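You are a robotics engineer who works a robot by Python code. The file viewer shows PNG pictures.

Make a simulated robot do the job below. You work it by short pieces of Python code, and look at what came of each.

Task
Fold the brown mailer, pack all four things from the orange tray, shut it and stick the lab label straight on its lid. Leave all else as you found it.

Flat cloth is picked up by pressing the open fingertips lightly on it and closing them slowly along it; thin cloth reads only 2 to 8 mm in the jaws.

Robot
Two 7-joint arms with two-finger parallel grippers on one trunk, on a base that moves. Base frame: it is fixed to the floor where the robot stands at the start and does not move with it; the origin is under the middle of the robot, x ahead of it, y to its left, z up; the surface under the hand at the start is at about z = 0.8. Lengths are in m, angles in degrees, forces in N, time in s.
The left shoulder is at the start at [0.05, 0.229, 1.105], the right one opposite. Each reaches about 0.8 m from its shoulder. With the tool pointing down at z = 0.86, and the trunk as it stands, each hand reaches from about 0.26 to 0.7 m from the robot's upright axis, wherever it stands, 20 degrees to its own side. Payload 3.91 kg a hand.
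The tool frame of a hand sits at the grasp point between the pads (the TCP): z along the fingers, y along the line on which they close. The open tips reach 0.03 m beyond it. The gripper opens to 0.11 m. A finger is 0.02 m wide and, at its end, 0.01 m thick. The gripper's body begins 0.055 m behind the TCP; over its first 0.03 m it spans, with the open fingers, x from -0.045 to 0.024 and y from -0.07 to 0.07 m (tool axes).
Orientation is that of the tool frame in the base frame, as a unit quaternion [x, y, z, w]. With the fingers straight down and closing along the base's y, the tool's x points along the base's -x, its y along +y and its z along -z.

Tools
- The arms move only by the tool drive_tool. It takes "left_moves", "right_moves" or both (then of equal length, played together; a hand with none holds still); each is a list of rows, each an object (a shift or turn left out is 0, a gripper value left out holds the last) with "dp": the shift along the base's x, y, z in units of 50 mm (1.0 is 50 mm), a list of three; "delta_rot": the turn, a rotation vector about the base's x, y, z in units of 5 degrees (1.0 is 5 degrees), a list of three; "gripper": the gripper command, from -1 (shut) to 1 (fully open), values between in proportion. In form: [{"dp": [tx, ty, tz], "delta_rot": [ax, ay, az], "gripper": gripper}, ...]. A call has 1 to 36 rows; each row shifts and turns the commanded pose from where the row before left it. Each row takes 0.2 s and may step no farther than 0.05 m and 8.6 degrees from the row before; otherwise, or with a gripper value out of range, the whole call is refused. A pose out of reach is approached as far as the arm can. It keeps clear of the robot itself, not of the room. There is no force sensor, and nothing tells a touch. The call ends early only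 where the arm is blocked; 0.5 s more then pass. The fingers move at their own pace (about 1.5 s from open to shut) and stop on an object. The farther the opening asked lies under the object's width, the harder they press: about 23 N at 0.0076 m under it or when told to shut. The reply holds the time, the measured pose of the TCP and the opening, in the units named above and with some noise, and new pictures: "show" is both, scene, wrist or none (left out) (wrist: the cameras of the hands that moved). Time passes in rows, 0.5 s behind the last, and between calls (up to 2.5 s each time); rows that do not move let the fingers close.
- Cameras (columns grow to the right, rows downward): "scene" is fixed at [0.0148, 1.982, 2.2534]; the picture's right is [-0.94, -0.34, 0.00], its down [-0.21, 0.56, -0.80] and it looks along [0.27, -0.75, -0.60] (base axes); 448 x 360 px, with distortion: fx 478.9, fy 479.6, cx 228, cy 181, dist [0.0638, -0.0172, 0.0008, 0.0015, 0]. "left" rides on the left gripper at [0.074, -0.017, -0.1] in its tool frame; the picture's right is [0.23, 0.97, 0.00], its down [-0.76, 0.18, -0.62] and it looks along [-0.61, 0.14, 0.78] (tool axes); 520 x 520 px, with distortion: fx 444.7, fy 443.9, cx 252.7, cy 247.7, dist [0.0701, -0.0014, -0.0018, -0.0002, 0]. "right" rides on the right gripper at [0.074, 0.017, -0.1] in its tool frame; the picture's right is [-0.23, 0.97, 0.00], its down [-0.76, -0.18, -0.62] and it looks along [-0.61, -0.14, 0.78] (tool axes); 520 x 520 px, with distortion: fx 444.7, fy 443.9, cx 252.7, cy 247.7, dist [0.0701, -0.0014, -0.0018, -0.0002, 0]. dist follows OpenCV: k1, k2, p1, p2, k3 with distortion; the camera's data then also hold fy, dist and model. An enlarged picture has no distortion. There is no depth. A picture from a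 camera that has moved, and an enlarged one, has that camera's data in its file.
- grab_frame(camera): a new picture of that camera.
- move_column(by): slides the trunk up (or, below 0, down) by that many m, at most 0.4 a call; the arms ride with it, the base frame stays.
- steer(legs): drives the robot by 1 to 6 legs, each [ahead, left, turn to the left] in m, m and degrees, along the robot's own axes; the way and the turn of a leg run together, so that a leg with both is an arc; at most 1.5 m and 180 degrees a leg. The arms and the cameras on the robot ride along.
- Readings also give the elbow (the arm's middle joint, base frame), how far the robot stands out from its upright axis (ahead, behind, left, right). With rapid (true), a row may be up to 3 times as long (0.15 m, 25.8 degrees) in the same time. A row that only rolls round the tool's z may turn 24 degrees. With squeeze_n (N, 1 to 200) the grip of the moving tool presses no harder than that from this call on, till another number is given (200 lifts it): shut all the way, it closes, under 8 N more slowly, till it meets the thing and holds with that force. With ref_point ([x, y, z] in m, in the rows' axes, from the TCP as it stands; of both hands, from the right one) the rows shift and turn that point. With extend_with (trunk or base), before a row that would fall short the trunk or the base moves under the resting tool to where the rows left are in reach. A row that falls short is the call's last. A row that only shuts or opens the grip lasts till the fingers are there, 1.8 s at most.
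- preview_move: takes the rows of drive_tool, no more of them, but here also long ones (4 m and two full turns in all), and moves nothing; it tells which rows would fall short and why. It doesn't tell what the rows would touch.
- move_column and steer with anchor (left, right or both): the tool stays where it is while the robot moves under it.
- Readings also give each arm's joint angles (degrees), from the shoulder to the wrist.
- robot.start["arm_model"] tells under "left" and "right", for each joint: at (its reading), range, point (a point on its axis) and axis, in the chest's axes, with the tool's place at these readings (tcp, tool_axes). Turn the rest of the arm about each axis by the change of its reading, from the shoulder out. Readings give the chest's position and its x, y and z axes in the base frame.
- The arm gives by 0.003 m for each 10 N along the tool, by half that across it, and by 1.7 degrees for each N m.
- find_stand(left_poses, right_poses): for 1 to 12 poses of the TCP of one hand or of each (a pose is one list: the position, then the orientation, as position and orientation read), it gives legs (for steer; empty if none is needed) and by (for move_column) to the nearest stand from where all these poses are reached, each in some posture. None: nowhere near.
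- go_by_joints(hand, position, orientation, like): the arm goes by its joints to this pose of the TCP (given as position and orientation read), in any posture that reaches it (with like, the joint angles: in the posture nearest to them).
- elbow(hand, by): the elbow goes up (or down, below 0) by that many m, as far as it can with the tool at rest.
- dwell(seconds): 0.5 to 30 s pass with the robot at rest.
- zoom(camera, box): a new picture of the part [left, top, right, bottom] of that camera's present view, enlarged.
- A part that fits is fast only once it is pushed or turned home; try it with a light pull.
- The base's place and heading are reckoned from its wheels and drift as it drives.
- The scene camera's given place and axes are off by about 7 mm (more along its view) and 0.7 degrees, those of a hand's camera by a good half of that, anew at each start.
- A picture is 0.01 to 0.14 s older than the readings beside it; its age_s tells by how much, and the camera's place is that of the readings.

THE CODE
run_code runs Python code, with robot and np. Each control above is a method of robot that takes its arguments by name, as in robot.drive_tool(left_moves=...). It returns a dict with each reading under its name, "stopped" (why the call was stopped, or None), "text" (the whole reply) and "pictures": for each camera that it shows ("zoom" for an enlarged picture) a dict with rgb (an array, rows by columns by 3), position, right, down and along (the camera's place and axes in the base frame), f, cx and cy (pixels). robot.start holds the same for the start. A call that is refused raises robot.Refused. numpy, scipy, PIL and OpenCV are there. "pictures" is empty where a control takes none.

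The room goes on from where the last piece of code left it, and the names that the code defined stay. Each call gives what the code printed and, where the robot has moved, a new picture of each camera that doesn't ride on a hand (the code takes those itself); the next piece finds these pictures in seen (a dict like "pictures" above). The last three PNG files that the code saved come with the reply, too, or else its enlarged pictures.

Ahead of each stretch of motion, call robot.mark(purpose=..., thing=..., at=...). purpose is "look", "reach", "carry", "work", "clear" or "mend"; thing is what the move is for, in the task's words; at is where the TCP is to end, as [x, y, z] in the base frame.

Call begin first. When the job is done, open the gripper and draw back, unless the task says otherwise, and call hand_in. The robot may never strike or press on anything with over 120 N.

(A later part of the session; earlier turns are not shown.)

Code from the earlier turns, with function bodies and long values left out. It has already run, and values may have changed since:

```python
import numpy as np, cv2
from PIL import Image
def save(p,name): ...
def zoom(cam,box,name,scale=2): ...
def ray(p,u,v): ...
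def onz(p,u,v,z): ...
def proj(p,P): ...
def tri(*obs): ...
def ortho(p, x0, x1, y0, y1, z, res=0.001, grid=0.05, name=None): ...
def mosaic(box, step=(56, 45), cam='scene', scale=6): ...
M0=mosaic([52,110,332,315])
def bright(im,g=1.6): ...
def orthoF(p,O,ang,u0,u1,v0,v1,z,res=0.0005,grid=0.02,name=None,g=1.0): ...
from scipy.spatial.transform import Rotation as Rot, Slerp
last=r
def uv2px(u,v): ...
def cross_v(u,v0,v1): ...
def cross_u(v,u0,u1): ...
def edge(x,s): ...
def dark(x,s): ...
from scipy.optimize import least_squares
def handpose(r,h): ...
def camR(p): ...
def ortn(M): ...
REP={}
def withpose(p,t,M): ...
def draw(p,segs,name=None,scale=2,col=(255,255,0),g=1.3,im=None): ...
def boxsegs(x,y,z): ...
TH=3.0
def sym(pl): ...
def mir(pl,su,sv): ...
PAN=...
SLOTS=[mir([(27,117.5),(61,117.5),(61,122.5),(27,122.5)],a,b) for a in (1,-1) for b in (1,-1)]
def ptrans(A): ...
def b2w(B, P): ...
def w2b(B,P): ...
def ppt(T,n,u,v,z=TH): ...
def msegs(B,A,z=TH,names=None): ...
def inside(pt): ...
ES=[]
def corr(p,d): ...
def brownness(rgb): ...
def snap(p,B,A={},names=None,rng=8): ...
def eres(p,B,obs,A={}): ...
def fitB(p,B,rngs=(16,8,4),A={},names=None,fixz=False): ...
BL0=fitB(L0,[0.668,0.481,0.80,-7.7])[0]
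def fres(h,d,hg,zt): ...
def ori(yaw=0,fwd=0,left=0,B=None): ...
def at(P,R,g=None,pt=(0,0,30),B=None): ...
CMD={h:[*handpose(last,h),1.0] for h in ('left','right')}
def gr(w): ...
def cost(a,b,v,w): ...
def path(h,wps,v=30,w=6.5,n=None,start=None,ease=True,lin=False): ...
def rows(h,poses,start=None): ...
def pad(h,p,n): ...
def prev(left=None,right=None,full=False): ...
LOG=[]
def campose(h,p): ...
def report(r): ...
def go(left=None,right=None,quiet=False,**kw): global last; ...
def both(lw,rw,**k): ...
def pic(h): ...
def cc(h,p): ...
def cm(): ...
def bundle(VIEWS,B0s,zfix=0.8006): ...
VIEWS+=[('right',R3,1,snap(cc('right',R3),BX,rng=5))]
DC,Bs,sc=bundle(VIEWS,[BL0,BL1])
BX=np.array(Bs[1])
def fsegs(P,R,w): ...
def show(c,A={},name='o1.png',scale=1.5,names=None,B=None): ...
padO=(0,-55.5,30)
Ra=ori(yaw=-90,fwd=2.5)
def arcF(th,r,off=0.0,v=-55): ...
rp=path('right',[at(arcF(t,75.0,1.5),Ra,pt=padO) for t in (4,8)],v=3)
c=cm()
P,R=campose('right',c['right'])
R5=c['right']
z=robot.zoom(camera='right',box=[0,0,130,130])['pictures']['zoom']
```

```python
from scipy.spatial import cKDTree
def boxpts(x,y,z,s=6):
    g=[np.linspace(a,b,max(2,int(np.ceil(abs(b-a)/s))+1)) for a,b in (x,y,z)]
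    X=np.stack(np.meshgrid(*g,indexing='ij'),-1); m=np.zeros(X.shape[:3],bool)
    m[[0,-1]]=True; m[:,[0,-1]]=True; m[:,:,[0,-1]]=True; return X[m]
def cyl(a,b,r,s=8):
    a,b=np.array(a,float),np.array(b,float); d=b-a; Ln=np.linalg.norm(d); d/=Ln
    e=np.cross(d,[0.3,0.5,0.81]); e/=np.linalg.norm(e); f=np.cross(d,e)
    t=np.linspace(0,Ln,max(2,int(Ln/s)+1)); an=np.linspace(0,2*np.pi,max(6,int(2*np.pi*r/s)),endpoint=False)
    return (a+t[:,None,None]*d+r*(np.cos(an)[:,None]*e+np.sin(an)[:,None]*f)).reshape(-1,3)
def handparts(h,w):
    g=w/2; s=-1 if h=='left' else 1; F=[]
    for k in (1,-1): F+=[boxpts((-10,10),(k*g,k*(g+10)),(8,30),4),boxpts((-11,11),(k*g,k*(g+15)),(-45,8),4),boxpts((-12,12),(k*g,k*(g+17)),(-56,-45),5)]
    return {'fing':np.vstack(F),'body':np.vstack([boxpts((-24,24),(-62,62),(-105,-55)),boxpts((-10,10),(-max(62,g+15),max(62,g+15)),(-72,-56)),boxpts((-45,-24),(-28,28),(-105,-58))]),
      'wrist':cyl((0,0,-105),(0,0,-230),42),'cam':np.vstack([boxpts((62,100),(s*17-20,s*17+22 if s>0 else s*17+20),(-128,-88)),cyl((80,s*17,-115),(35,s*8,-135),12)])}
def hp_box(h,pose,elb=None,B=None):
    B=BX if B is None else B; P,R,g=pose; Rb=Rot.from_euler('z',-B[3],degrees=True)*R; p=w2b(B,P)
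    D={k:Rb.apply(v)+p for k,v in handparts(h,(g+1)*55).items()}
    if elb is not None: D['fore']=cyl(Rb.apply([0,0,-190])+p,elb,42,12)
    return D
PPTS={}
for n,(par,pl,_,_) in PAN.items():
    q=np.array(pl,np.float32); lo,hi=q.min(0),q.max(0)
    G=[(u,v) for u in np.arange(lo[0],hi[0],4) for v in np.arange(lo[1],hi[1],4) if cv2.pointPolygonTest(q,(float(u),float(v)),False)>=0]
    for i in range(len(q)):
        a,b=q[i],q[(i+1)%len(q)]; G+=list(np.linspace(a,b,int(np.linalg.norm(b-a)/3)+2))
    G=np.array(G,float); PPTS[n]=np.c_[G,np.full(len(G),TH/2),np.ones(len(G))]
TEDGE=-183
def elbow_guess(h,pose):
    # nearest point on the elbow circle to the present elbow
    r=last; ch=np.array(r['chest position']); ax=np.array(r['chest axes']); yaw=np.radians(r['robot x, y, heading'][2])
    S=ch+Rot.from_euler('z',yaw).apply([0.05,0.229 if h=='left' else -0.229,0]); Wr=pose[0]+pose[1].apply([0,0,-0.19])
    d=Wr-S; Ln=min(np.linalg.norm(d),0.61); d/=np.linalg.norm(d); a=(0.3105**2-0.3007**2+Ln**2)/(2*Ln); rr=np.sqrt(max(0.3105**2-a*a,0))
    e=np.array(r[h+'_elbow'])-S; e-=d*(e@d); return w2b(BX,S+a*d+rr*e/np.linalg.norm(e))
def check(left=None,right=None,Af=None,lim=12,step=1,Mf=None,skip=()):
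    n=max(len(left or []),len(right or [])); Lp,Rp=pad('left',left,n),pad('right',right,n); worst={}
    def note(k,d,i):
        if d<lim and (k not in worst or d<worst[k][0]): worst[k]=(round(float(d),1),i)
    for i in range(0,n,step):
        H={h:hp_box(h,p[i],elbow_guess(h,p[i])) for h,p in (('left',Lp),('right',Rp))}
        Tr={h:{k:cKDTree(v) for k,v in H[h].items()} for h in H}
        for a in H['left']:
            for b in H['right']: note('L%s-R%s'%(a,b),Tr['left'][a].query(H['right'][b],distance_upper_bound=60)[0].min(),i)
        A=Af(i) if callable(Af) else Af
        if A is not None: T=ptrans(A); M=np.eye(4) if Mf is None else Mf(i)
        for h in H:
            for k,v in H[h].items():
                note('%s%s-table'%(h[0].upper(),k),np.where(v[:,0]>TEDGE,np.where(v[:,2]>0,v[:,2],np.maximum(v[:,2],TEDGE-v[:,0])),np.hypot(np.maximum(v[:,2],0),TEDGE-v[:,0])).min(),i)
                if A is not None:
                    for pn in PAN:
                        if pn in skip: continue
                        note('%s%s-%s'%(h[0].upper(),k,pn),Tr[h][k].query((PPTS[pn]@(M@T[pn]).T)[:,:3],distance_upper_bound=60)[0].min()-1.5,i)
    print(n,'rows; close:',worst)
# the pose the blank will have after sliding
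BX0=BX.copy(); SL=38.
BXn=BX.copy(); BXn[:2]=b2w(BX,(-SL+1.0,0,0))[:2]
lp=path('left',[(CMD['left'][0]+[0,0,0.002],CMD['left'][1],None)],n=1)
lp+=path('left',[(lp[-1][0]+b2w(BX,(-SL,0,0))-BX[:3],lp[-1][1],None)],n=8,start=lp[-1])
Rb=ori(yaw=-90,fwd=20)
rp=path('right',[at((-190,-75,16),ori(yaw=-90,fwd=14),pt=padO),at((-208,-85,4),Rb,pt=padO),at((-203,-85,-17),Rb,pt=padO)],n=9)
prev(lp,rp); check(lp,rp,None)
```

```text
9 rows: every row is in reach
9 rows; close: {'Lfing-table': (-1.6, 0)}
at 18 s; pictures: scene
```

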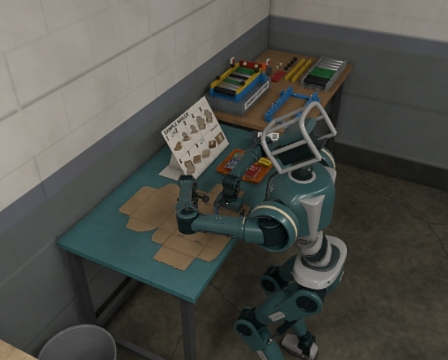

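```python
robot.mark(purpose='work',thing='brown mailer: slide the front wall over the table edge',at=list(lp[-1][0]))
r=go(lp,rp); BX=BXn.copy(); TEDGE=-146
c=cm(); show(c,{})
print(fitB(cc('right',c['right']),BX,rngs=(10,6,4),fixz=True),BX)
SM=mosaic([108,170,276,290]); draw(SM,[],'o2.png',scale=1,g=1.6);
```

```text
left tip [24.  21.2  1.6] meas-cmd [2.4 1.1 3.2] [-0.1 -0.4  0.1] grip 109.8 q [  82   16  -95   84  -97   82 -111] elb [-103.  291.  265.]
right tip [-151.3  -84.3    1.8] meas-cmd [-0.5  0.5 -0.1] [ 0.4 -0.  -0.2] grip 110.2 q [  75   29 -103  138 -132   94   20] elb [-140. -370.  232.]
t 20.3 stopped None chest z 1.1087
left camtip [60.3 21.1  2.5] cam-cmd [1.8 1.  4. ] [-0.01 -0.18  0.2 ]
right camtip [-114.2  -81.5    1.9] cam-cmd [-0.3  3.4 -0.1] [ 0.32 -0.03 -0.06]
numpy/_core/fromnumeric.py:3860: RuntimeWarning: Mean of empty slice.
  return _methods._mean(a, axis=axis, dtype=dtype,
numpy/_core/_methods.py:144: RuntimeWarning: invalid value encountered in scalar divide
  ret = ret.dtype.type(ret / rcount)
(array([ 0.6209,  0.4728,  0.8007, -7.8069]), 0, np.float64(nan)) [ 0.6209  0.4728  0.8007 -7.8069]
at 20 s; pictures: scene, o1.png, o2.png
```

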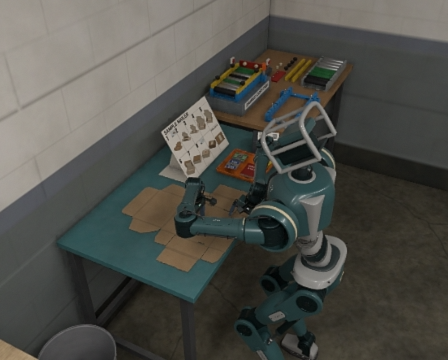

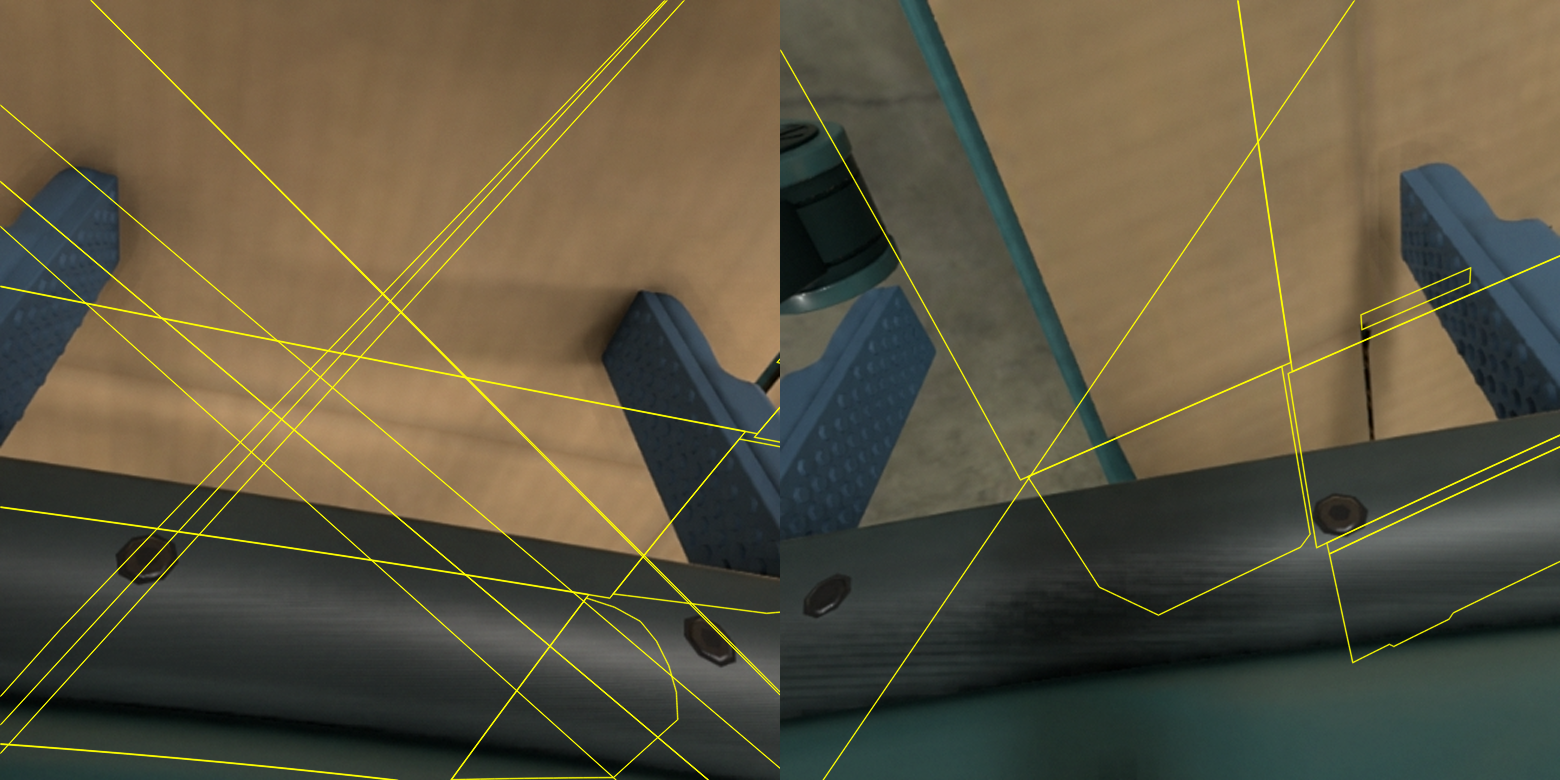

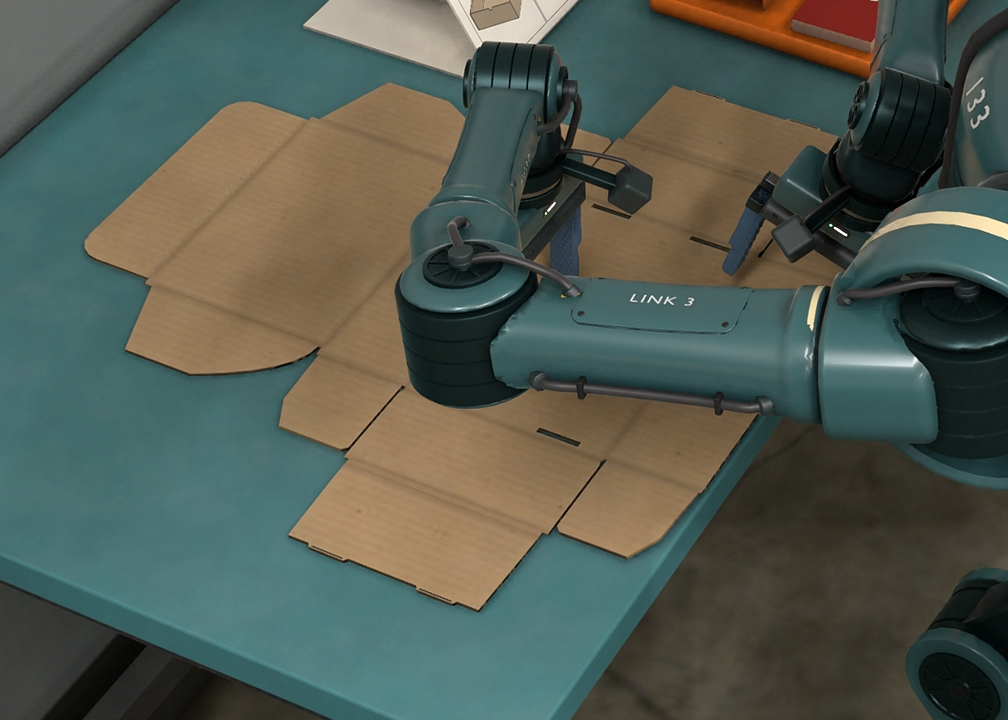

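```python
obs0=snap(M0,[0.682,0.4886,0.792,-7],rng=5); print(len(obs0))
def fS(d): return np.concatenate([eres(corr(M0,d),BX0,[(n,c_*(1+sc/100),a,b) for n,c_,a,b in obs0])/0.6, d/np.array([12,12,14,.8,.8,.8])])
s=least_squares(fS,np.zeros(6),loss='soft_l1'); DC['scene']=s.x; print(s.x,np.median(np.abs(s.fun)))
Bg=BX0.copy(); Bg[:2]=b2w(BX0,(-13,0,0))[:2]
Bf,n,e=fitB(cc('scene',SM),Bg,rngs=(14,8,4),fixz=True); print(Bf,n,e,w2b(BX0,Bf[:3]))
Bf2,n,e=fitB(cc('right',c['right']),Bf,rngs=(14,8,4),fixz=True); print(Bf2,n,e,w2b(BX0,Bf2[:3]))
BX=Bf.copy(); TEDGE=-183-w2b(BX0,Bf[:3])[0]
draw(cc('scene',SM),msegs(BX,{}),'o2.png',scale=1,g=1.6); show(c,{})
```

```text
376
[  4.7154 -15.2457  12.2119  -0.0803   0.7009   0.4961] 0.23327645804079244
[ 0.6413  0.4693  0.8007 -7.7083] 264 1.004256586864246 [-16.3839  -0.6575   0.    ]
[ 0.6452  0.4706  0.8007 -7.6372] 19 0.09146538894840114 [-12.7109   1.1666   0.    ]
at 20 s; pictures: o2.png, o1.png
```

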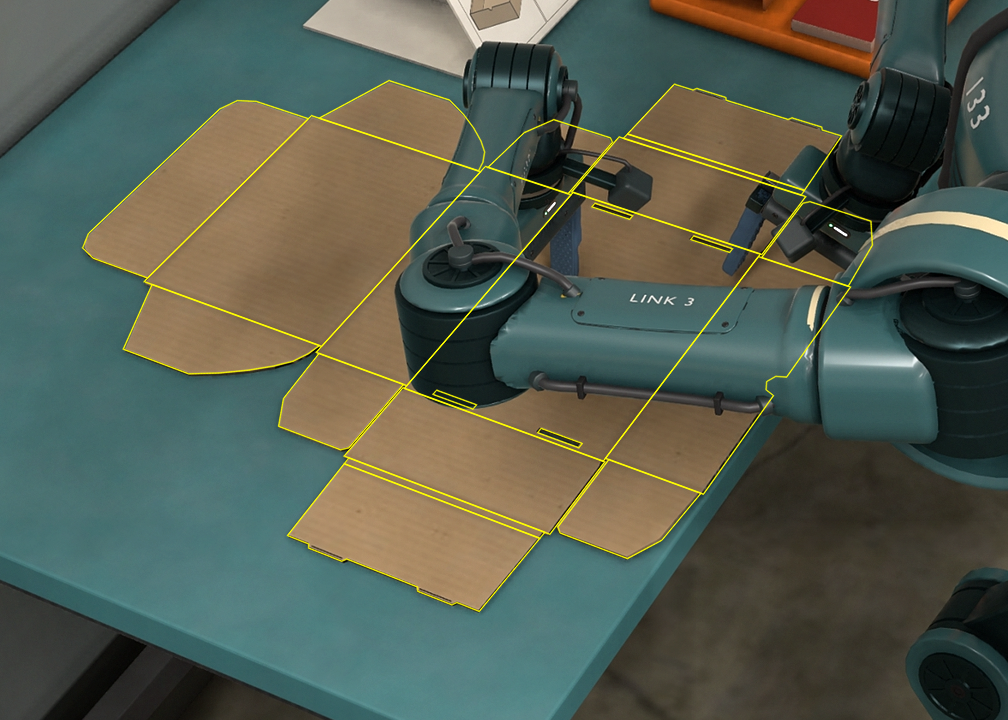

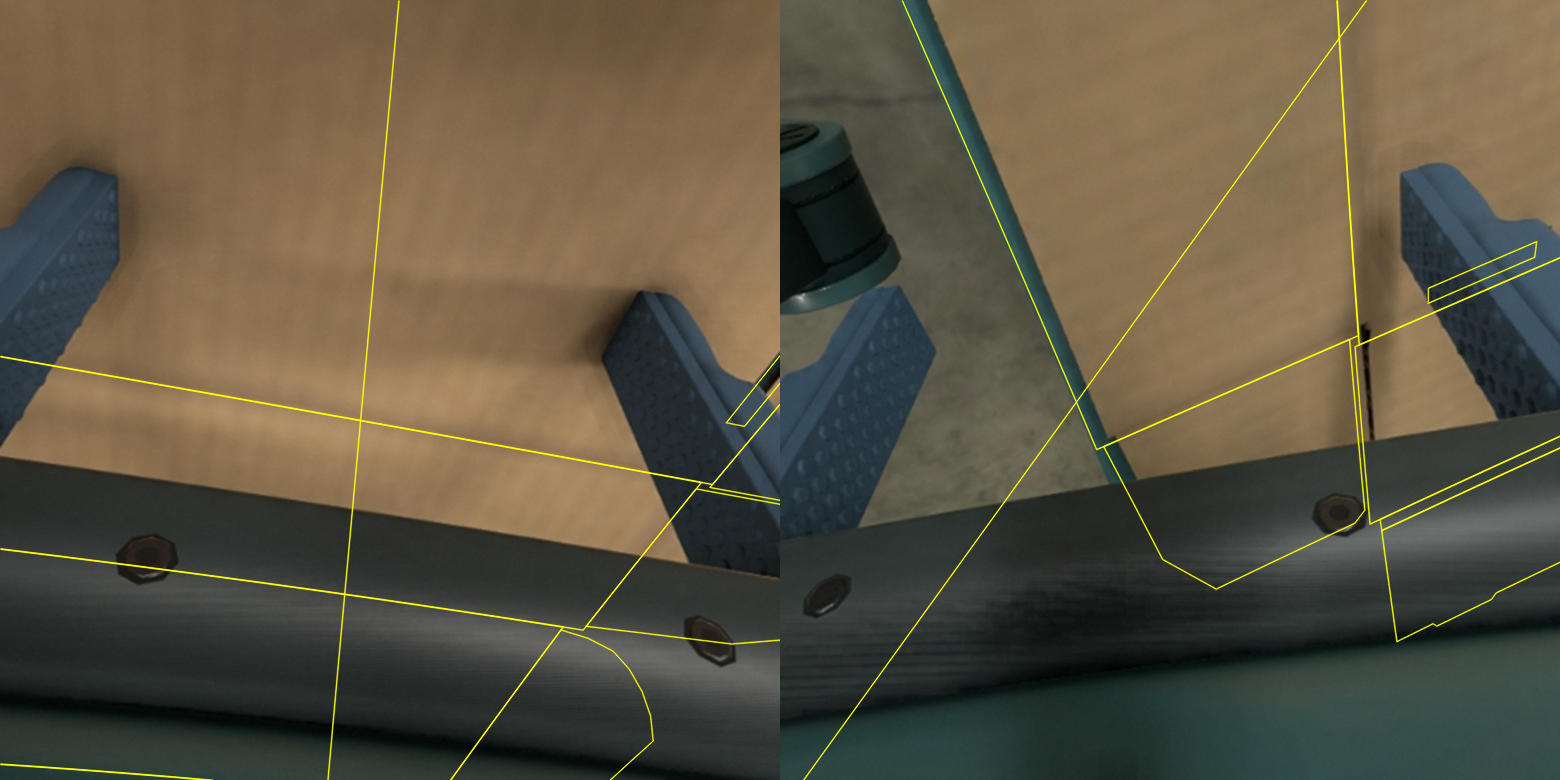

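```python
def fS(d): return np.concatenate([eres(corr(M0,d),BX0,obs0)/0.6, d/np.array([12,12,14,.8,.8,.8])])
DC['scene']=least_squares(fS,np.zeros(6),loss='soft_l1').x
Bf,n,e=fitB(cc('scene',SM),BX,rngs=(8,4),fixz=True); print(Bf,n,e,w2b(BX0,Bf[:3])); BX=Bf.copy(); BX1=BX.copy(); C6=dict(c); r6=last
lp=path('left',[(CMD['left'][0]+[0,0,-0.005],CMD['left'][1],None)],n=2)
lp+=path('left',[(lp[-1][0]+b2w(BX,(-26,0,0))-BX[:3],lp[-1][1],None)],n=5,start=lp[-1])
robot.mark(purpose='work',thing='brown mailer: slide the front wall over the table edge',at=list(lp[-1][0]))
r=go(lp,None)
c=cm(); SM=mosaic([108,170,276,290])
best=None
for d in (-5,-12,-18,-24):
    Bg=BX.copy(); Bg[:2]=b2w(BX,(d,0,0))[:2]
    Bf,n,e=fitB(cc('scene',SM),Bg,rngs=(10,6,4),fixz=True); print(d,n,e,w2b(BX0,Bf[:3]),Bf[3])
    if best is None or n>best[0]: best=(n,Bf)
BX=best[1].copy(); TEDGE=-183-w2b(BX0,BX[:3])[0]; print(TEDGE)
draw(cc('scene',SM),msegs(BX,{}),'o2.png',scale=1,g=1.6); show(c,{})
```

```text
[ 0.6419  0.4697  0.8007 -7.6963] 262 0.21705863851055476 [-15.8185  -0.1744   0.    ]
left tip [16.  22.4  1.9] meas-cmd [4.4 2.1 8.5] [ 0.  -0.7  0.1] grip 109.7 q [  82   18  -96   90  -98   82 -106] elb [-89. 301. 266.]
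right tip [-136.2  -83.9    1.9] meas-cmd [-1.   0.4 -0. ] [ 0.4 -0.  -0.2] grip 110.2 q [  75   29 -103  138 -132   94   20] elb [-126. -368.  233.]
t 22.1 stopped None chest z 1.1087
left camtip [16.1 21.1  2.8] cam-cmd [4.4 0.8 9.3] [ 0.04 -0.67  0.15]
right camtip [-135.9  -81.     2. ] cam-cmd [-0.7  3.4  0. ] [ 0.31 -0.08 -0.06]
-5 255 0.2158758673399099 [-32.8073  -0.7959   0.    ] -7.579699771765439
-12 256 0.21531305370169285 [-32.8061  -0.8012   0.    ] -7.579250665989032
-18 256 0.21534384203306467 [-32.8064  -0.8009   0.    ] -7.579332495014561
-24 256 0.2156017413327093 [-32.8063  -0.8008   0.    ] -7.579289701864655
-150.19389309338186
at 22 s; pictures: scene, o2.png, o1.png
```

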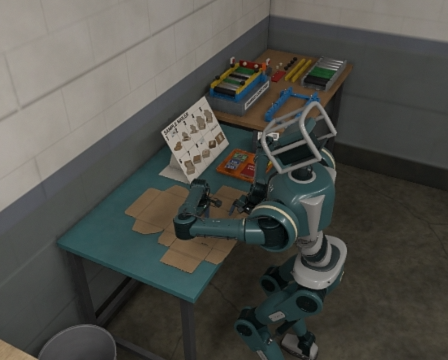

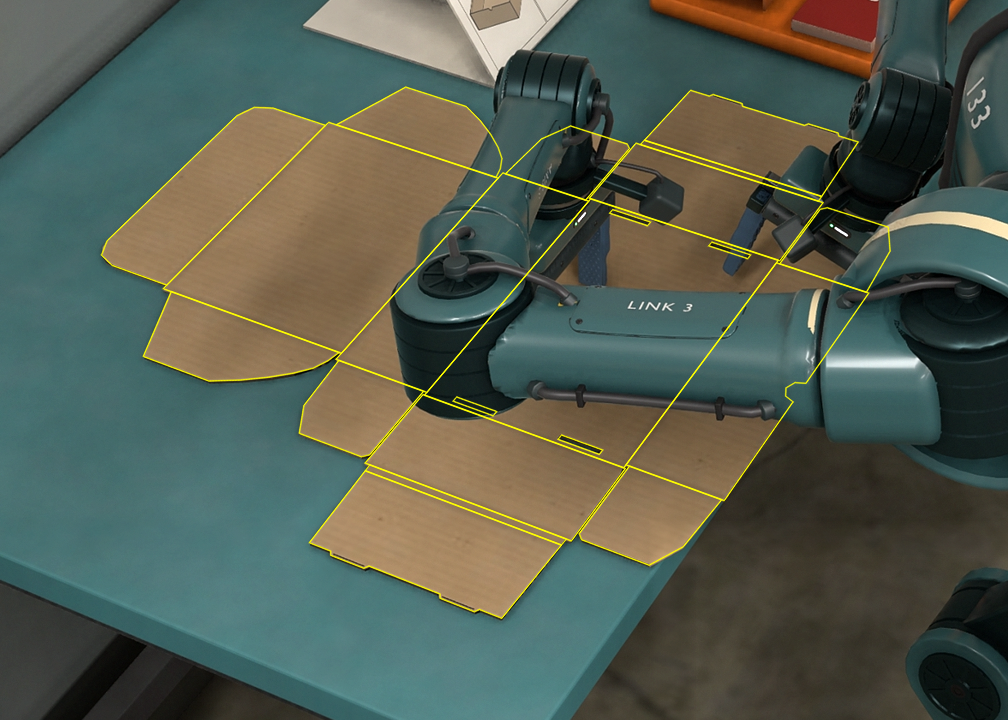

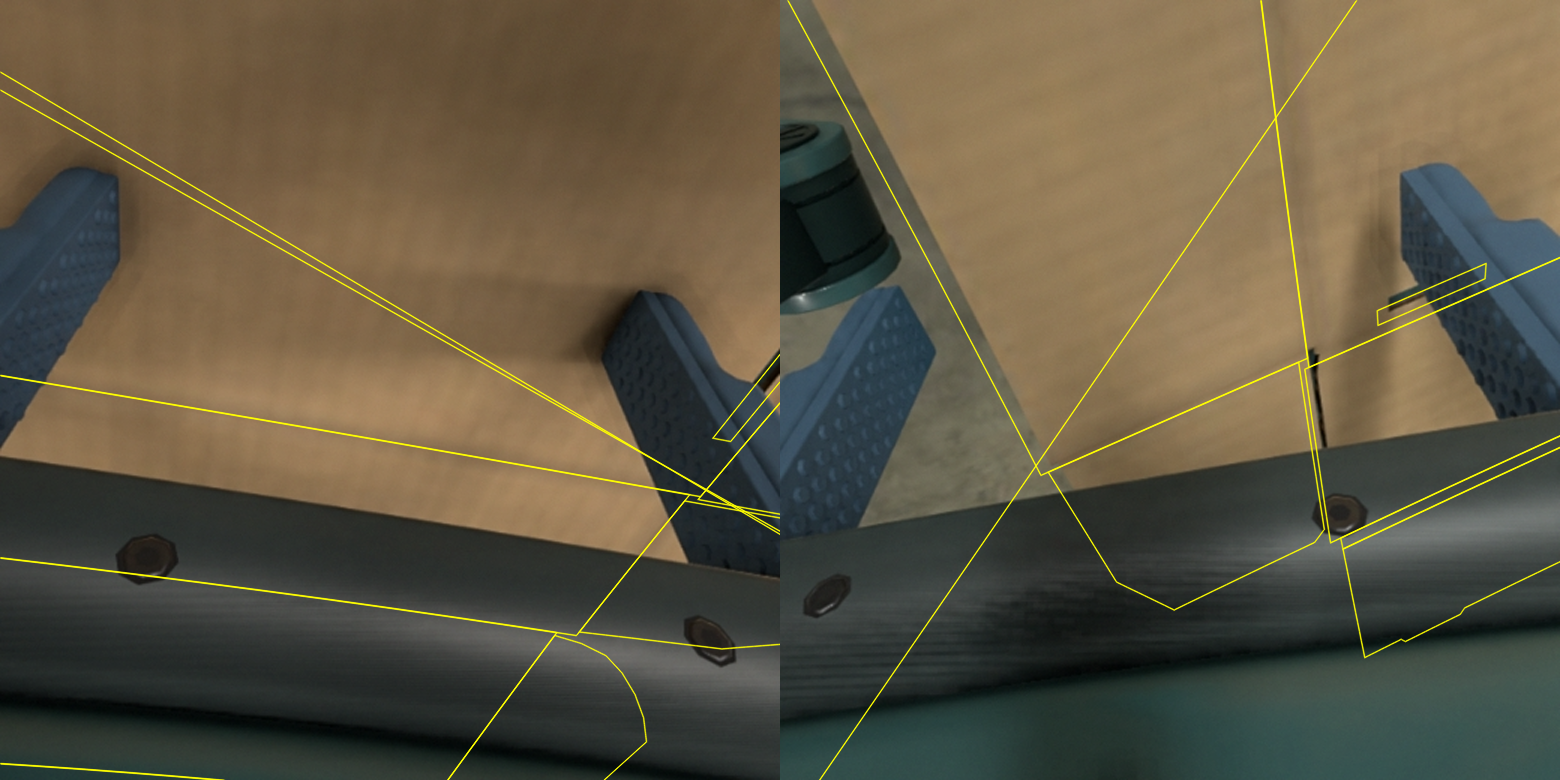

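```python
BX2=BX.copy(); C7=dict(c); r7=last
rS={'left_position':[0.7377,0.768,1.0643],'left_orientation':[0.072,0.997,0,-0.001],'right_position':[0.5921,0.3695,1.0093],'right_orientation':[0.072,0.997,0,0]}
def rpose(h,p,r):
    P,R=handpose(r,h); return withpose(p,P+R.apply(REP[h][0]),R.as_matrix()@REP[h][1])
def rel(B,B0): return (*w2b(B0,B[:3])[:2],B[3]-B0[3])
def app(B0,d): return [*b2w(B0,(d[0],d[1],0)),B0[3]+d[2]]
RV=[(h,p,i,obs,r,(0,0,0)) for (h,p,i,obs),r in zip(VIEWS,[robot.start,rS,rS,LOG[0],LOG[0],LOG[1]])]
for h,p,r,Bk in (('right',R5,LOG[4],BX0),('right',C6['right'],r6,BX1),('right',C7['right'],r7,BX2),('left',C6['left'],r6,BX1),('left',C7['left'],r7,BX2)):
    Bl,n,e=fitB(cc(h,p),Bk,rngs=(14,8,4),fixz=True); print(h,n,e,rel(Bl,Bk))
    if n>8: RV.append((h,p,1,snap(cc(h,p),Bl,rng=4),r,rel(Bk,BX0)))
def bundle2(RV,useread,zfix=0.8006):
    B0s=[BL0,BX0]; nb=2
    def un(x): 
        D={'left':x[:6],'right':x[6:12]}; hg,zt,z,sc=x[12:16]
        Bs=[[B0s[i][0]+x[16+3*i]/1000,B0s[i][1]+x[17+3*i]/1000,zfix+z/1000,B0s[i][3]+x[18+3*i]] for i in range(nb)]
        return D,hg,zt,sc,Bs,x[16+3*nb:].reshape(-1,6)
    PP=[rpose(h,p,r) if useread else p for h,p,i,obs,r,d in RV]
    def f(x):
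        D,hg,zt,sc,Bs,E=un(x); r=[]
        for (h,_,i,obs,_,d),p,e in zip(RV,PP,E):
            r.append(eres(corr(p,D[h]+e),app(Bs[i],d),[(n,c*(1+sc/100),a,b) for n,c,a,b in obs])/0.8); r.append(e/np.array([.6,.6,.6,.12,.12,.12]))
        for h in D: r+= [fres(h,D[h],hg+55,zt+30)/0.8, D[h]/np.array([2.5,2.5,4,.3,.3,.3])]
        r.append([(hg-0.5)/0.7,zt/0.4,sc/0.5,x[14]/0.3]); return np.concatenate(r)
    s=least_squares(f,np.zeros(16+3*nb+6*len(RV)),loss='soft_l1',f_scale=2); D,hg,zt,sc,Bs,E=un(s.x)
    print('useread',useread,'cost',s.cost,D,hg,zt,'scale',sc,np.array(Bs[1])); print(E.round(2)); return D,Bs
o1=bundle2(RV,False); o2=bundle2(RV,True)
```

```text
right 27 0.38428881779270385 (np.float64(1.9087685061774209), np.float64(2.5127608553832115), np.float64(-0.04360736704486179))
right 19 0.07171110915517764 (np.float64(3.137332965569839), np.float64(1.4784574797523036), np.float64(0.04344683825625317))
right 0 nan (np.float64(6.485582950578971), np.float64(-21.34025916443904), np.float64(-19.609640097596003))
left 1 1.8796435254930799e-06 (np.float64(-5.3645183511095404e-05), np.float64(-1.1276727876260126), np.float64(-0.07794215330742027))
left 1 9.244304947086945e-07 (np.float64(0.0004669692112378086), np.float64(-1.0119478041812924), np.float64(-0.058887863984497635))
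useread False cost 98.04670308836629 {'left': array([-0.4171, -3.3096,  1.1008, -0.0288, -0.243 , -0.4223]), 'right': array([ 1.427 ,  1.0879, -4.7332,  0.1869,  0.182 ,  0.4167])} 1.0414787323364065 -0.3420245136533749 scale -0.6630942630614953 [ 0.6586  0.468   0.8005 -7.7371]
[[-0.   -0.11  0.13 -0.02 -0.1  -0.07]
 [-0.06  0.04  0.05  0.04  0.09 -0.09]
 [ 0.19 -0.19 -1.55  0.02 -0.02  0.05]
 [-0.08  1.26  0.31 -0.12 -0.03  0.06]
 [ 0.06 -0.08  0.22  0.01  0.   -0.04]
 [ 0.77  0.56  0.25 -0.07  0.08 -0.11]
 [-0.14  0.81  1.02 -0.03  0.08  0.02]
 [-0.72  0.28 -0.07 -0.04 -0.09  0.02]]
useread True cost 94.67278596465843 {'left': array([-0.503 , -3.4001,  1.2481, -0.0086, -0.2118, -0.4516]), 'right': array([ 1.2554,  0.9204, -4.7221,  0.2057,  0.2244,  0.369 ])} 1.087755422857854 -0.0717641209068304 scale -0.7997153043939422 [ 0.6586  0.4678  0.8006 -7.7213]
[[-0.   -0.14  0.17  0.02 -0.12 -0.09]
 [-0.2   0.28  0.32 -0.01  0.1  -0.12]
 [-0.1  -0.16 -0.94  0.   -0.08  0.1 ]
 [-0.07  1.24  0.12 -0.13 -0.03  0.08]
 [ 0.03 -0.16  0.22  0.01  0.01 -0.12]
 [-0.16  0.02  0.39 -0.01 -0.02 -0.15]
 [-0.4  -0.01  0.05  0.05  0.04  0.06]
 [-0.47  0.09 -0.05 -0.   -0.04 -0.02]]
at 22 s; pictures: none, as the robot has not moved
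```

```python
K=0.9925
PAN={n:(par,[(u*K,v*K) for u,v in pl],None if hp is None else (hp[0]*K,hp[1]*K),ax) for n,(par,pl,hp,ax) in PAN.items()}
SLOTS=[[(u*K,v*K) for u,v in q] for q in SLOTS]; ES=[(n,c_*K,t,nn) for n,c_,t,nn in ES]
for n in PPTS: PPTS[n][:,:2]*=K
DC.update(o2[0]); BX0=np.array(o2[1][1]); obs0=[(n,c_*K,a,b) for n,c_,a,b in obs0]
DC['scene']=least_squares(fS,np.zeros(6),loss='soft_l1').x; print(DC)
BX,n,e=fitB(cc('scene',SM),BX,rngs=(8,4),fixz=True); print(BX,n,e,rel(BX,BX0)); TEDGE=-181.6-rel(BX,BX0)[0]; print(TEDGE)
def pic(h):
    p=robot.grab_frame(camera=h)['pictures'][h]; return fixpose(h,p)
def fixpose(h,p):
    q=rpose(h,p,last); return withpose(p,0.35*np.array(p['position'])+0.65*q['position'],ortn(0.5*camR(p)+0.5*camR(q)))
def zm(h,box): 
    p=robot.zoom(camera=h,box=box)['pictures']['zoom']; return p if h=='scene' else fixpose(h,p)
def cm(): return {h:pic(h) for h in ('left','right')}
def draw(p,segs,name=None,scale=2,col=(255,255,0),g=1.3,im=None):
    if im is None: im=cv2.resize(bright(p['rgb'],g),None,fx=scale,fy=scale,interpolation=cv2.INTER_CUBIC)
    for a,b in segs:
        P=np.linspace(a,b,16); D=P-p['position']; z=D@p['along']; ok=(z>0.02)&(np.linalg.norm(D,axis=1)<z*1.6)
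        if ok.sum()<2: continue
        uv=(proj(p,P[ok])+0.5)*scale-0.5
        if np.abs(uv).max()>5e4: continue
        cv2.polylines(im,[np.round(uv*16).astype(np.int32)],False,col,1,cv2.LINE_AA,4)
    if name: Image.fromarray(im).save(name)
    return im
HU,HV=82.4,125.6
def fpose(th,lean,ov,g,v=-85):
    """outer pad behind the front wall at angle th, tip ov mm past the wall's edge"""
    t,l=np.radians(th),np.radians(lean); h=np.array([-HU,1.5]); d=np.array([-np.cos(t),np.sin(t)]); nrm=np.array([-np.sin(t),-np.cos(t)])
    E=h+77.9*d+1.5*nrm
    tip=E+ov*np.array([np.sin(l),-np.cos(l)]) if th<90-lean else E-ov*d
    return at((tip[0],v,tip[1]),ori(yaw=-90,fwd=lean),gr(g),pt=(0,-g/2,30))
ths=[0,8,20,35,50,65,80,95]
wp=[fpose(t,20,o,g) for t,o,g in zip(ths,[12,14,17,20,20,20,20,20],[110,110,104,92,80,68,56,50])]
for w_ in wp[:2]: print(w2b(BX,w_[0]+w_[1].apply([0,-.055,.03])))
rp=path('right',wp,v=12)
# ease the holder's sideways pull
Pm,_=handpose(last,'left'); tl=w2b(BX,Pm)
lp=path('left',[at((tl[0],tl[1]-1,-2),ori())],n=3)
prev(lp,rp); check(lp,rp,lambda i:{'F':np.interp(i,[1,len(rp)-1],[0,95])})
```

```text
{'left': array([-0.503 , -3.4001,  1.2481, -0.0086, -0.2118, -0.4516]), 'right': array([ 1.2554,  0.9204, -4.7221,  0.2057,  0.2244,  0.369 ]), 'scene': array([  5.8737, -14.8423,  19.3186,  -0.0803,   0.6326,   0.4446])}
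[ 0.6262  0.4715  0.8007 -7.4945] 255 0.2149018838632731 (np.float64(-32.60683960290353), np.float64(-0.7269304389734877), np.float64(0.22684695066664506))
-148.99316039709646
[-156.1958  -85.      -11.2763]
[-154.9624  -85.       -2.2995]
10 rows: every row is in reach
10 rows; close: {'Lfing-table': (-5.4, 0), 'Lfing-base': (-0.7, 9), 'Rfing-F': (-0.7, 7), 'Rfing-table': (4.9, 2)}
at 22 s; pictures: scene
```

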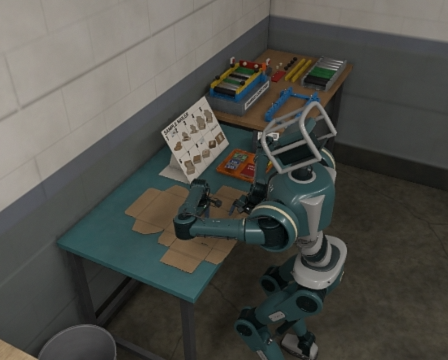

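```python
rp=path('right',wp,v=8)
robot.mark(purpose='work',thing='brown mailer: fold the front wall up',at=list(rp[-1][0]))
r=go(lp,rp); c=cm(); show(c,{'F':95})
SM=mosaic([108,170,276,290]); draw(cc('scene',SM),msegs(BX,{'F':95}),'o2.png',scale=1,g=1.6);
```

```text
left tip [34.  24.1  1.9] meas-cmd [2.2 2.5 3.9] [-0.1 -0.5 -0.1] grip 109.8 q [  82   18  -96   90  -98   82 -107] elb [-72. 302. 266.]
right tip [-59.5 -84.4  68.1] meas-cmd [-3.8  0.5  0.4] [0.2 0.5 0.2] grip 50.9 q [  84   33  -92  131 -116   92    8] elb [-108. -385.  280.]
t 25.4 stopped None chest z 1.1087
at 25 s; pictures: scene, o1.png, o2.png
```

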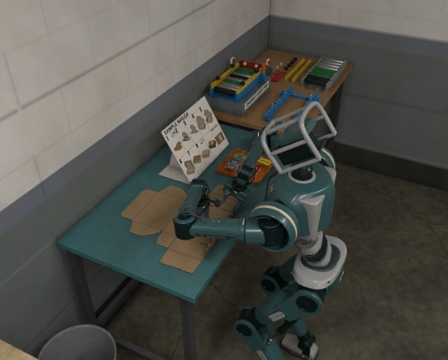

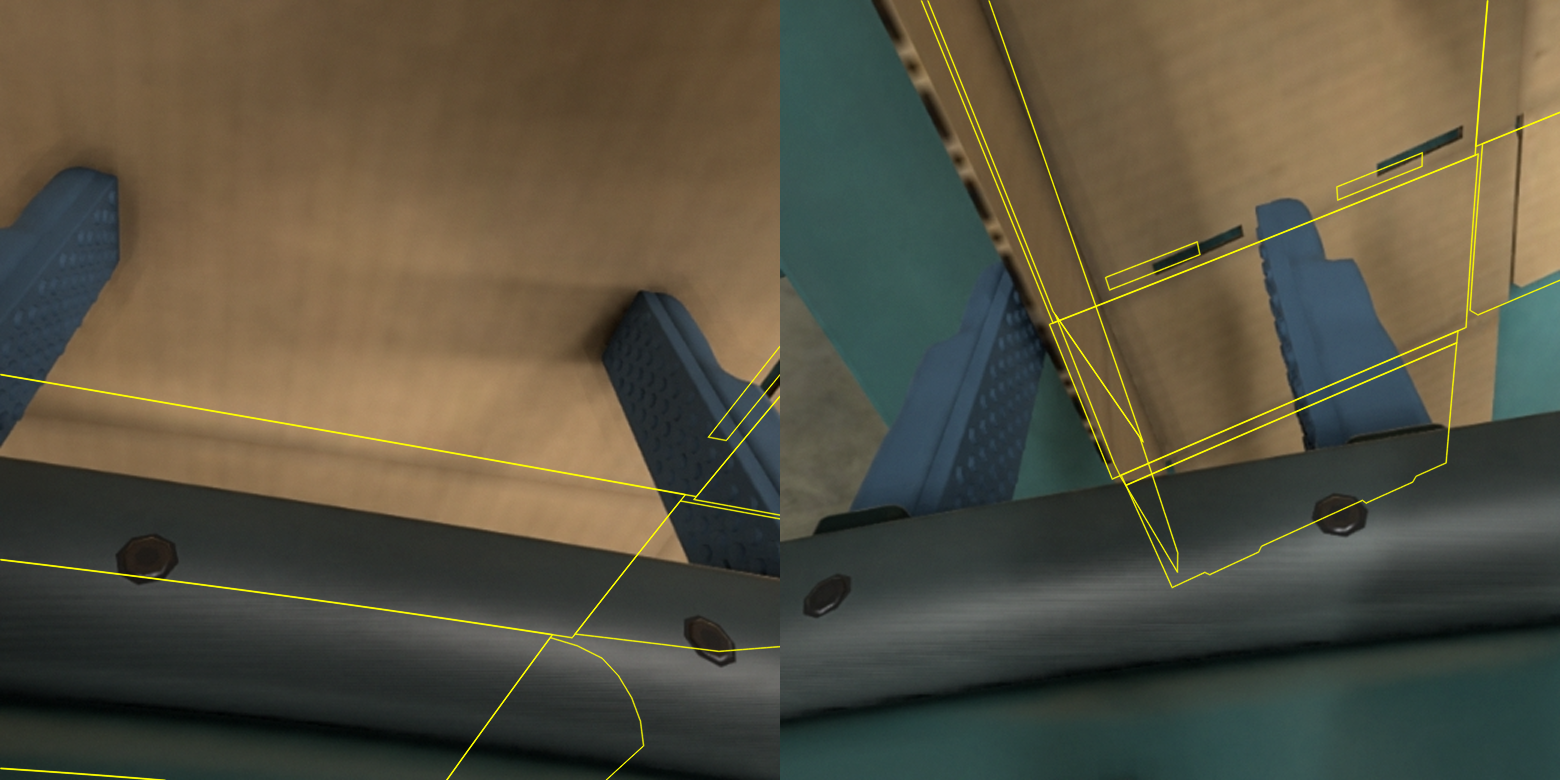

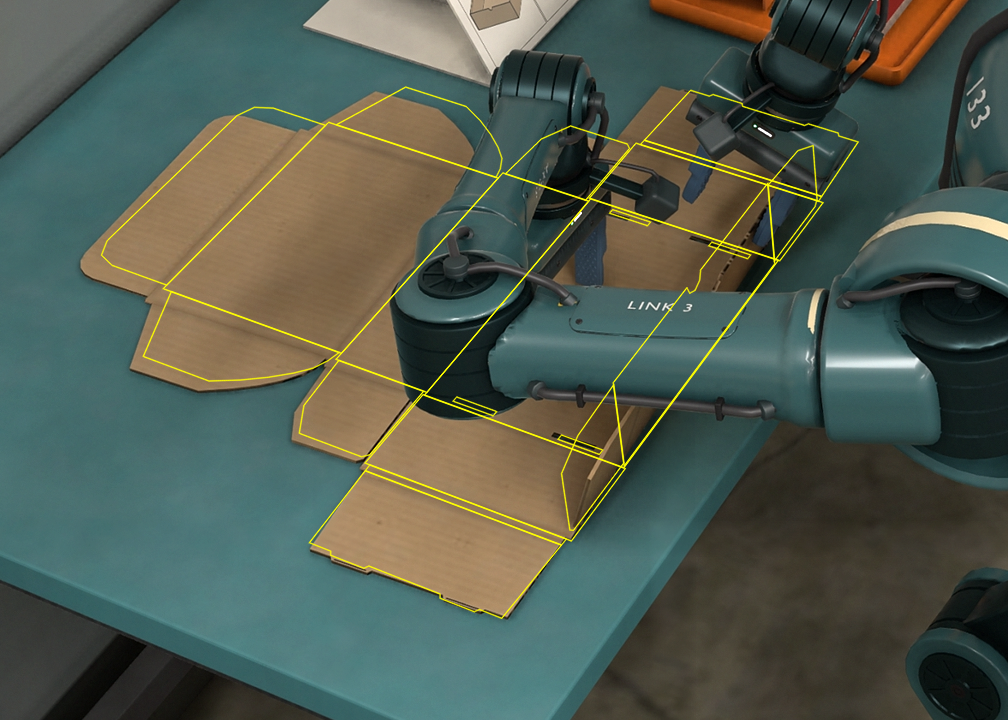

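```python
flat=[n for n in PAN if n not in ('F','eFL','eFR')]
best=None
for d in ((8,0,3),(12,0,3),(10,4,4),(12,5,2)):
    Bf,n,e=fitB(cc('scene',SM),app(BX,d),rngs=(16,10,6,4),fixz=True,names=flat); print(n,e,np.round(rel(Bf,BX),2))
    if best is None or n/(e+.3)>best[0]: best=(n/(e+.3),Bf)
BXo=BX.copy(); BX=best[1].copy(); TEDGE=-181.6-rel(BX,BX0)[0]
draw(cc('scene',SM),msegs(BX,{'F':80}),'o2.png',scale=1.5,g=1.6); show(c,{'F':80})
report(last)
z=zm('scene',[185,225,235,275]); draw(z,[],'o3.png',g=1.8);
```

```text
200 0.1896338298104719 [10.95  1.54  2.78]
200 0.18962993169245795 [10.95  1.54  2.78]
200 0.18963500306629882 [10.95  1.54  2.78]
200 0.18961980910876464 [10.95  1.54  2.78]
left tip [24.1 21.4  1.9] meas-cmd [2.3 2.4 3.9] [-0.1 -0.5 -0.1] grip 109.8 q [  82   18  -96   90  -98   82 -107] elb [-68. 304. 266.]
right tip [-74.5 -82.4  68.1] meas-cmd [-3.8  0.7  0.4] [0.2 0.5 0.2] grip 50.9 q [  84   33  -92  131 -116   92    8] elb [-138. -380.  280.]
t 25.4 stopped None chest z 1.1087
at 25 s; pictures: o2.png, o1.png, o3.png
```

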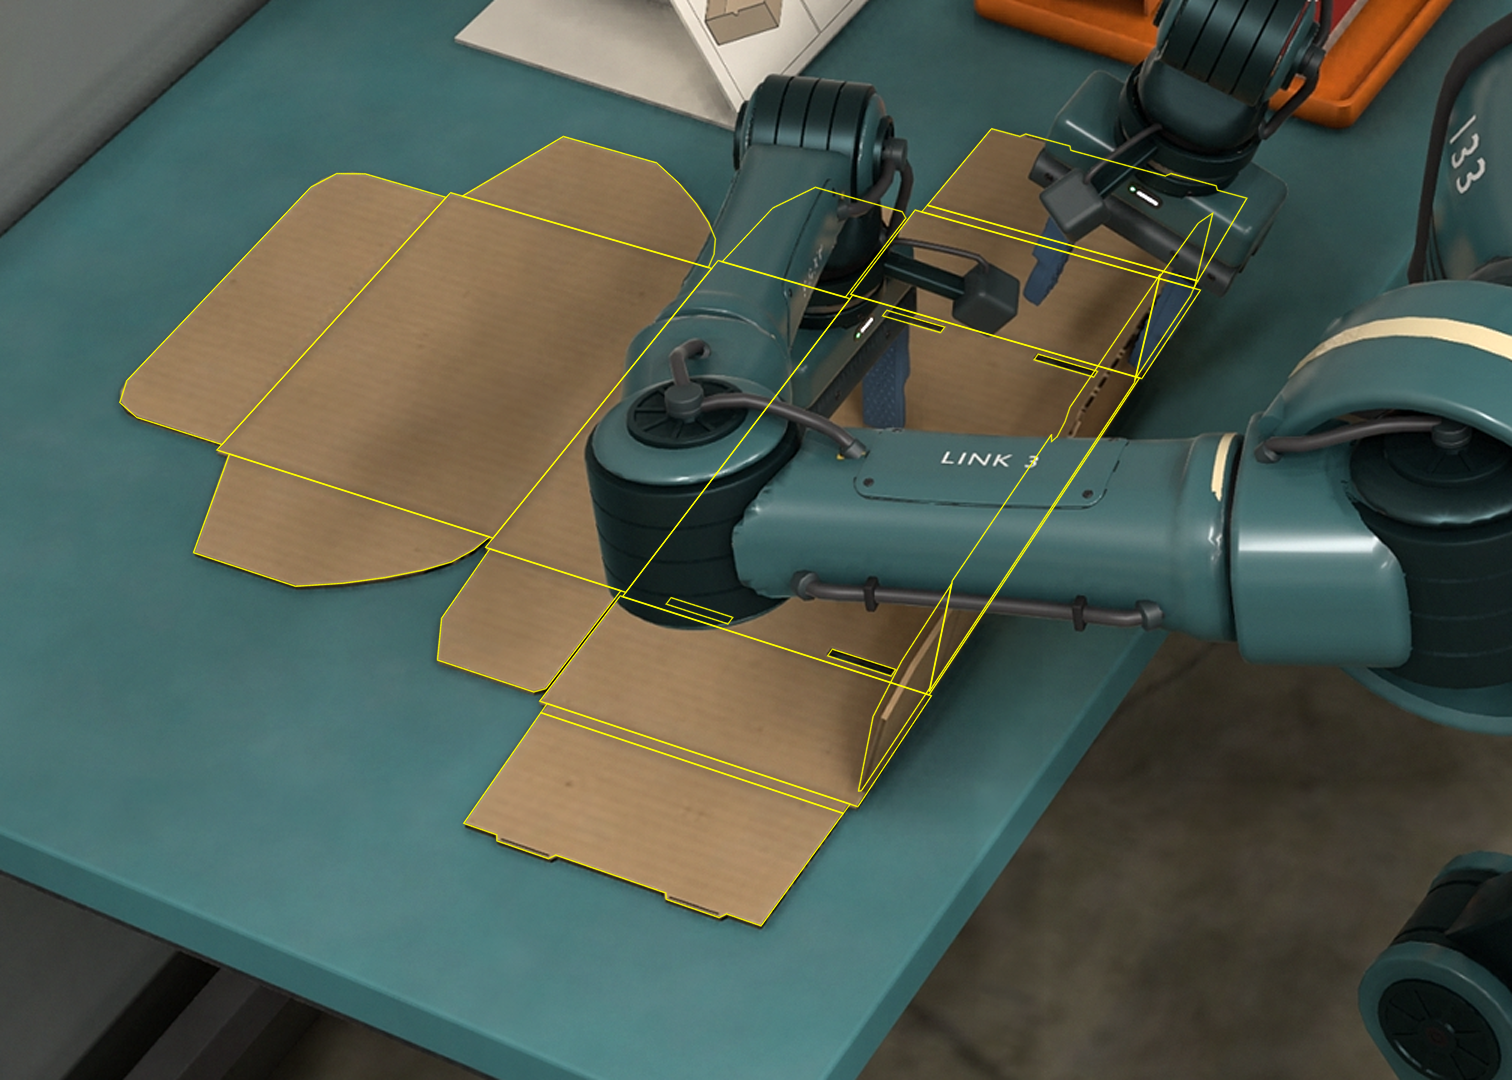

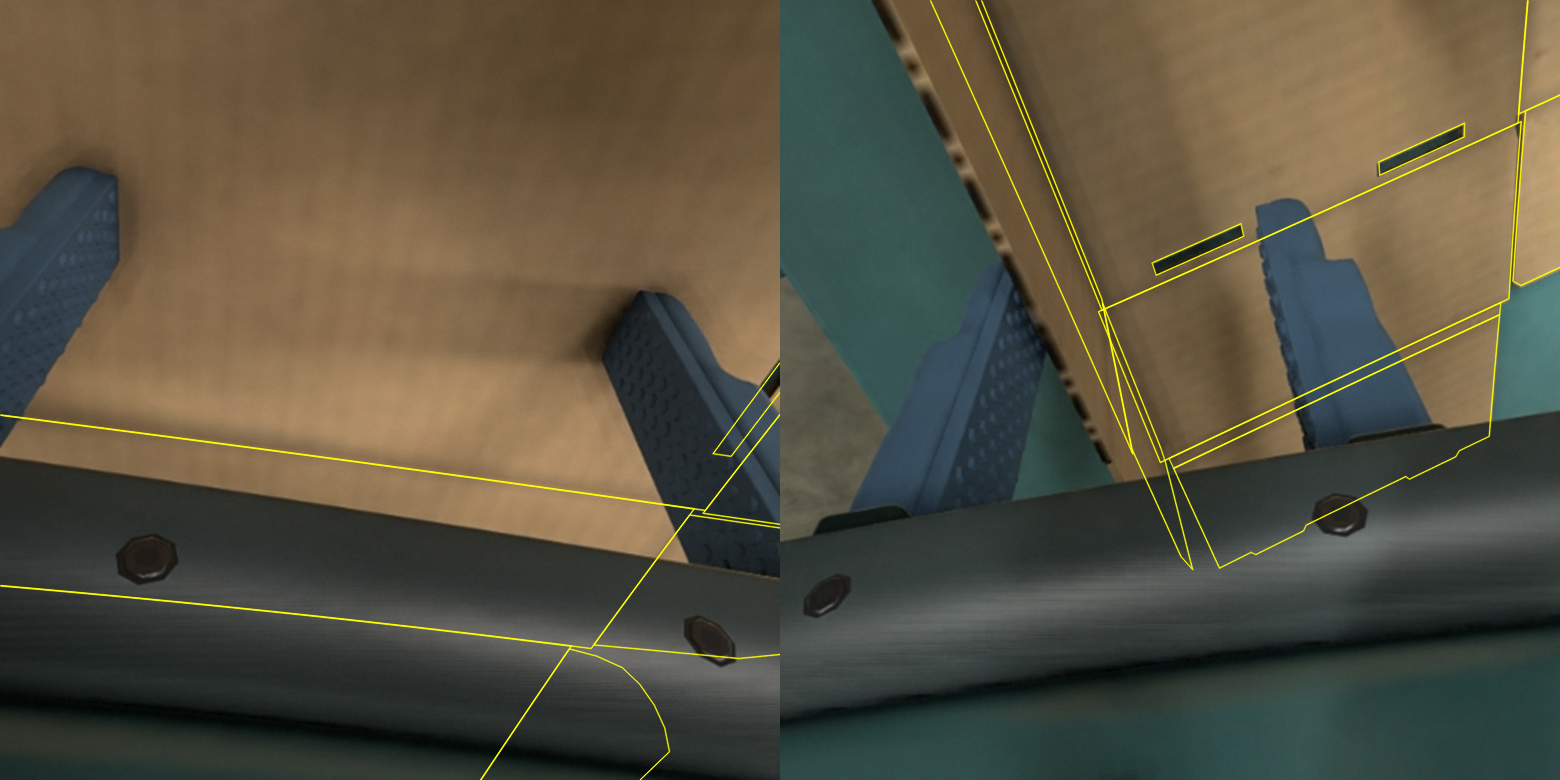

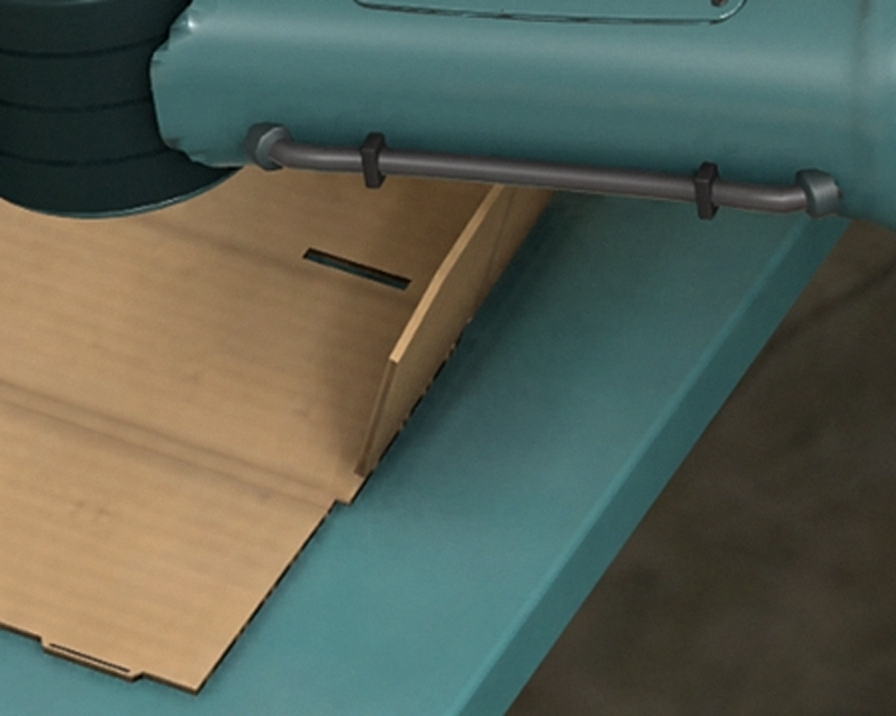

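```python
z=zm('right',[170,170,330,330]); draw(z,[],'o1.png',g=2)
z=zm('scene',[198,240,222,264]); draw(z,[],'o2.png',g=1.8)
z=zm('scene',[222,188,250,222]); draw(z,[],'o3.png',g=1.8);
```

```text
at 25 s; pictures: o1.png, o2.png, o3.png
```

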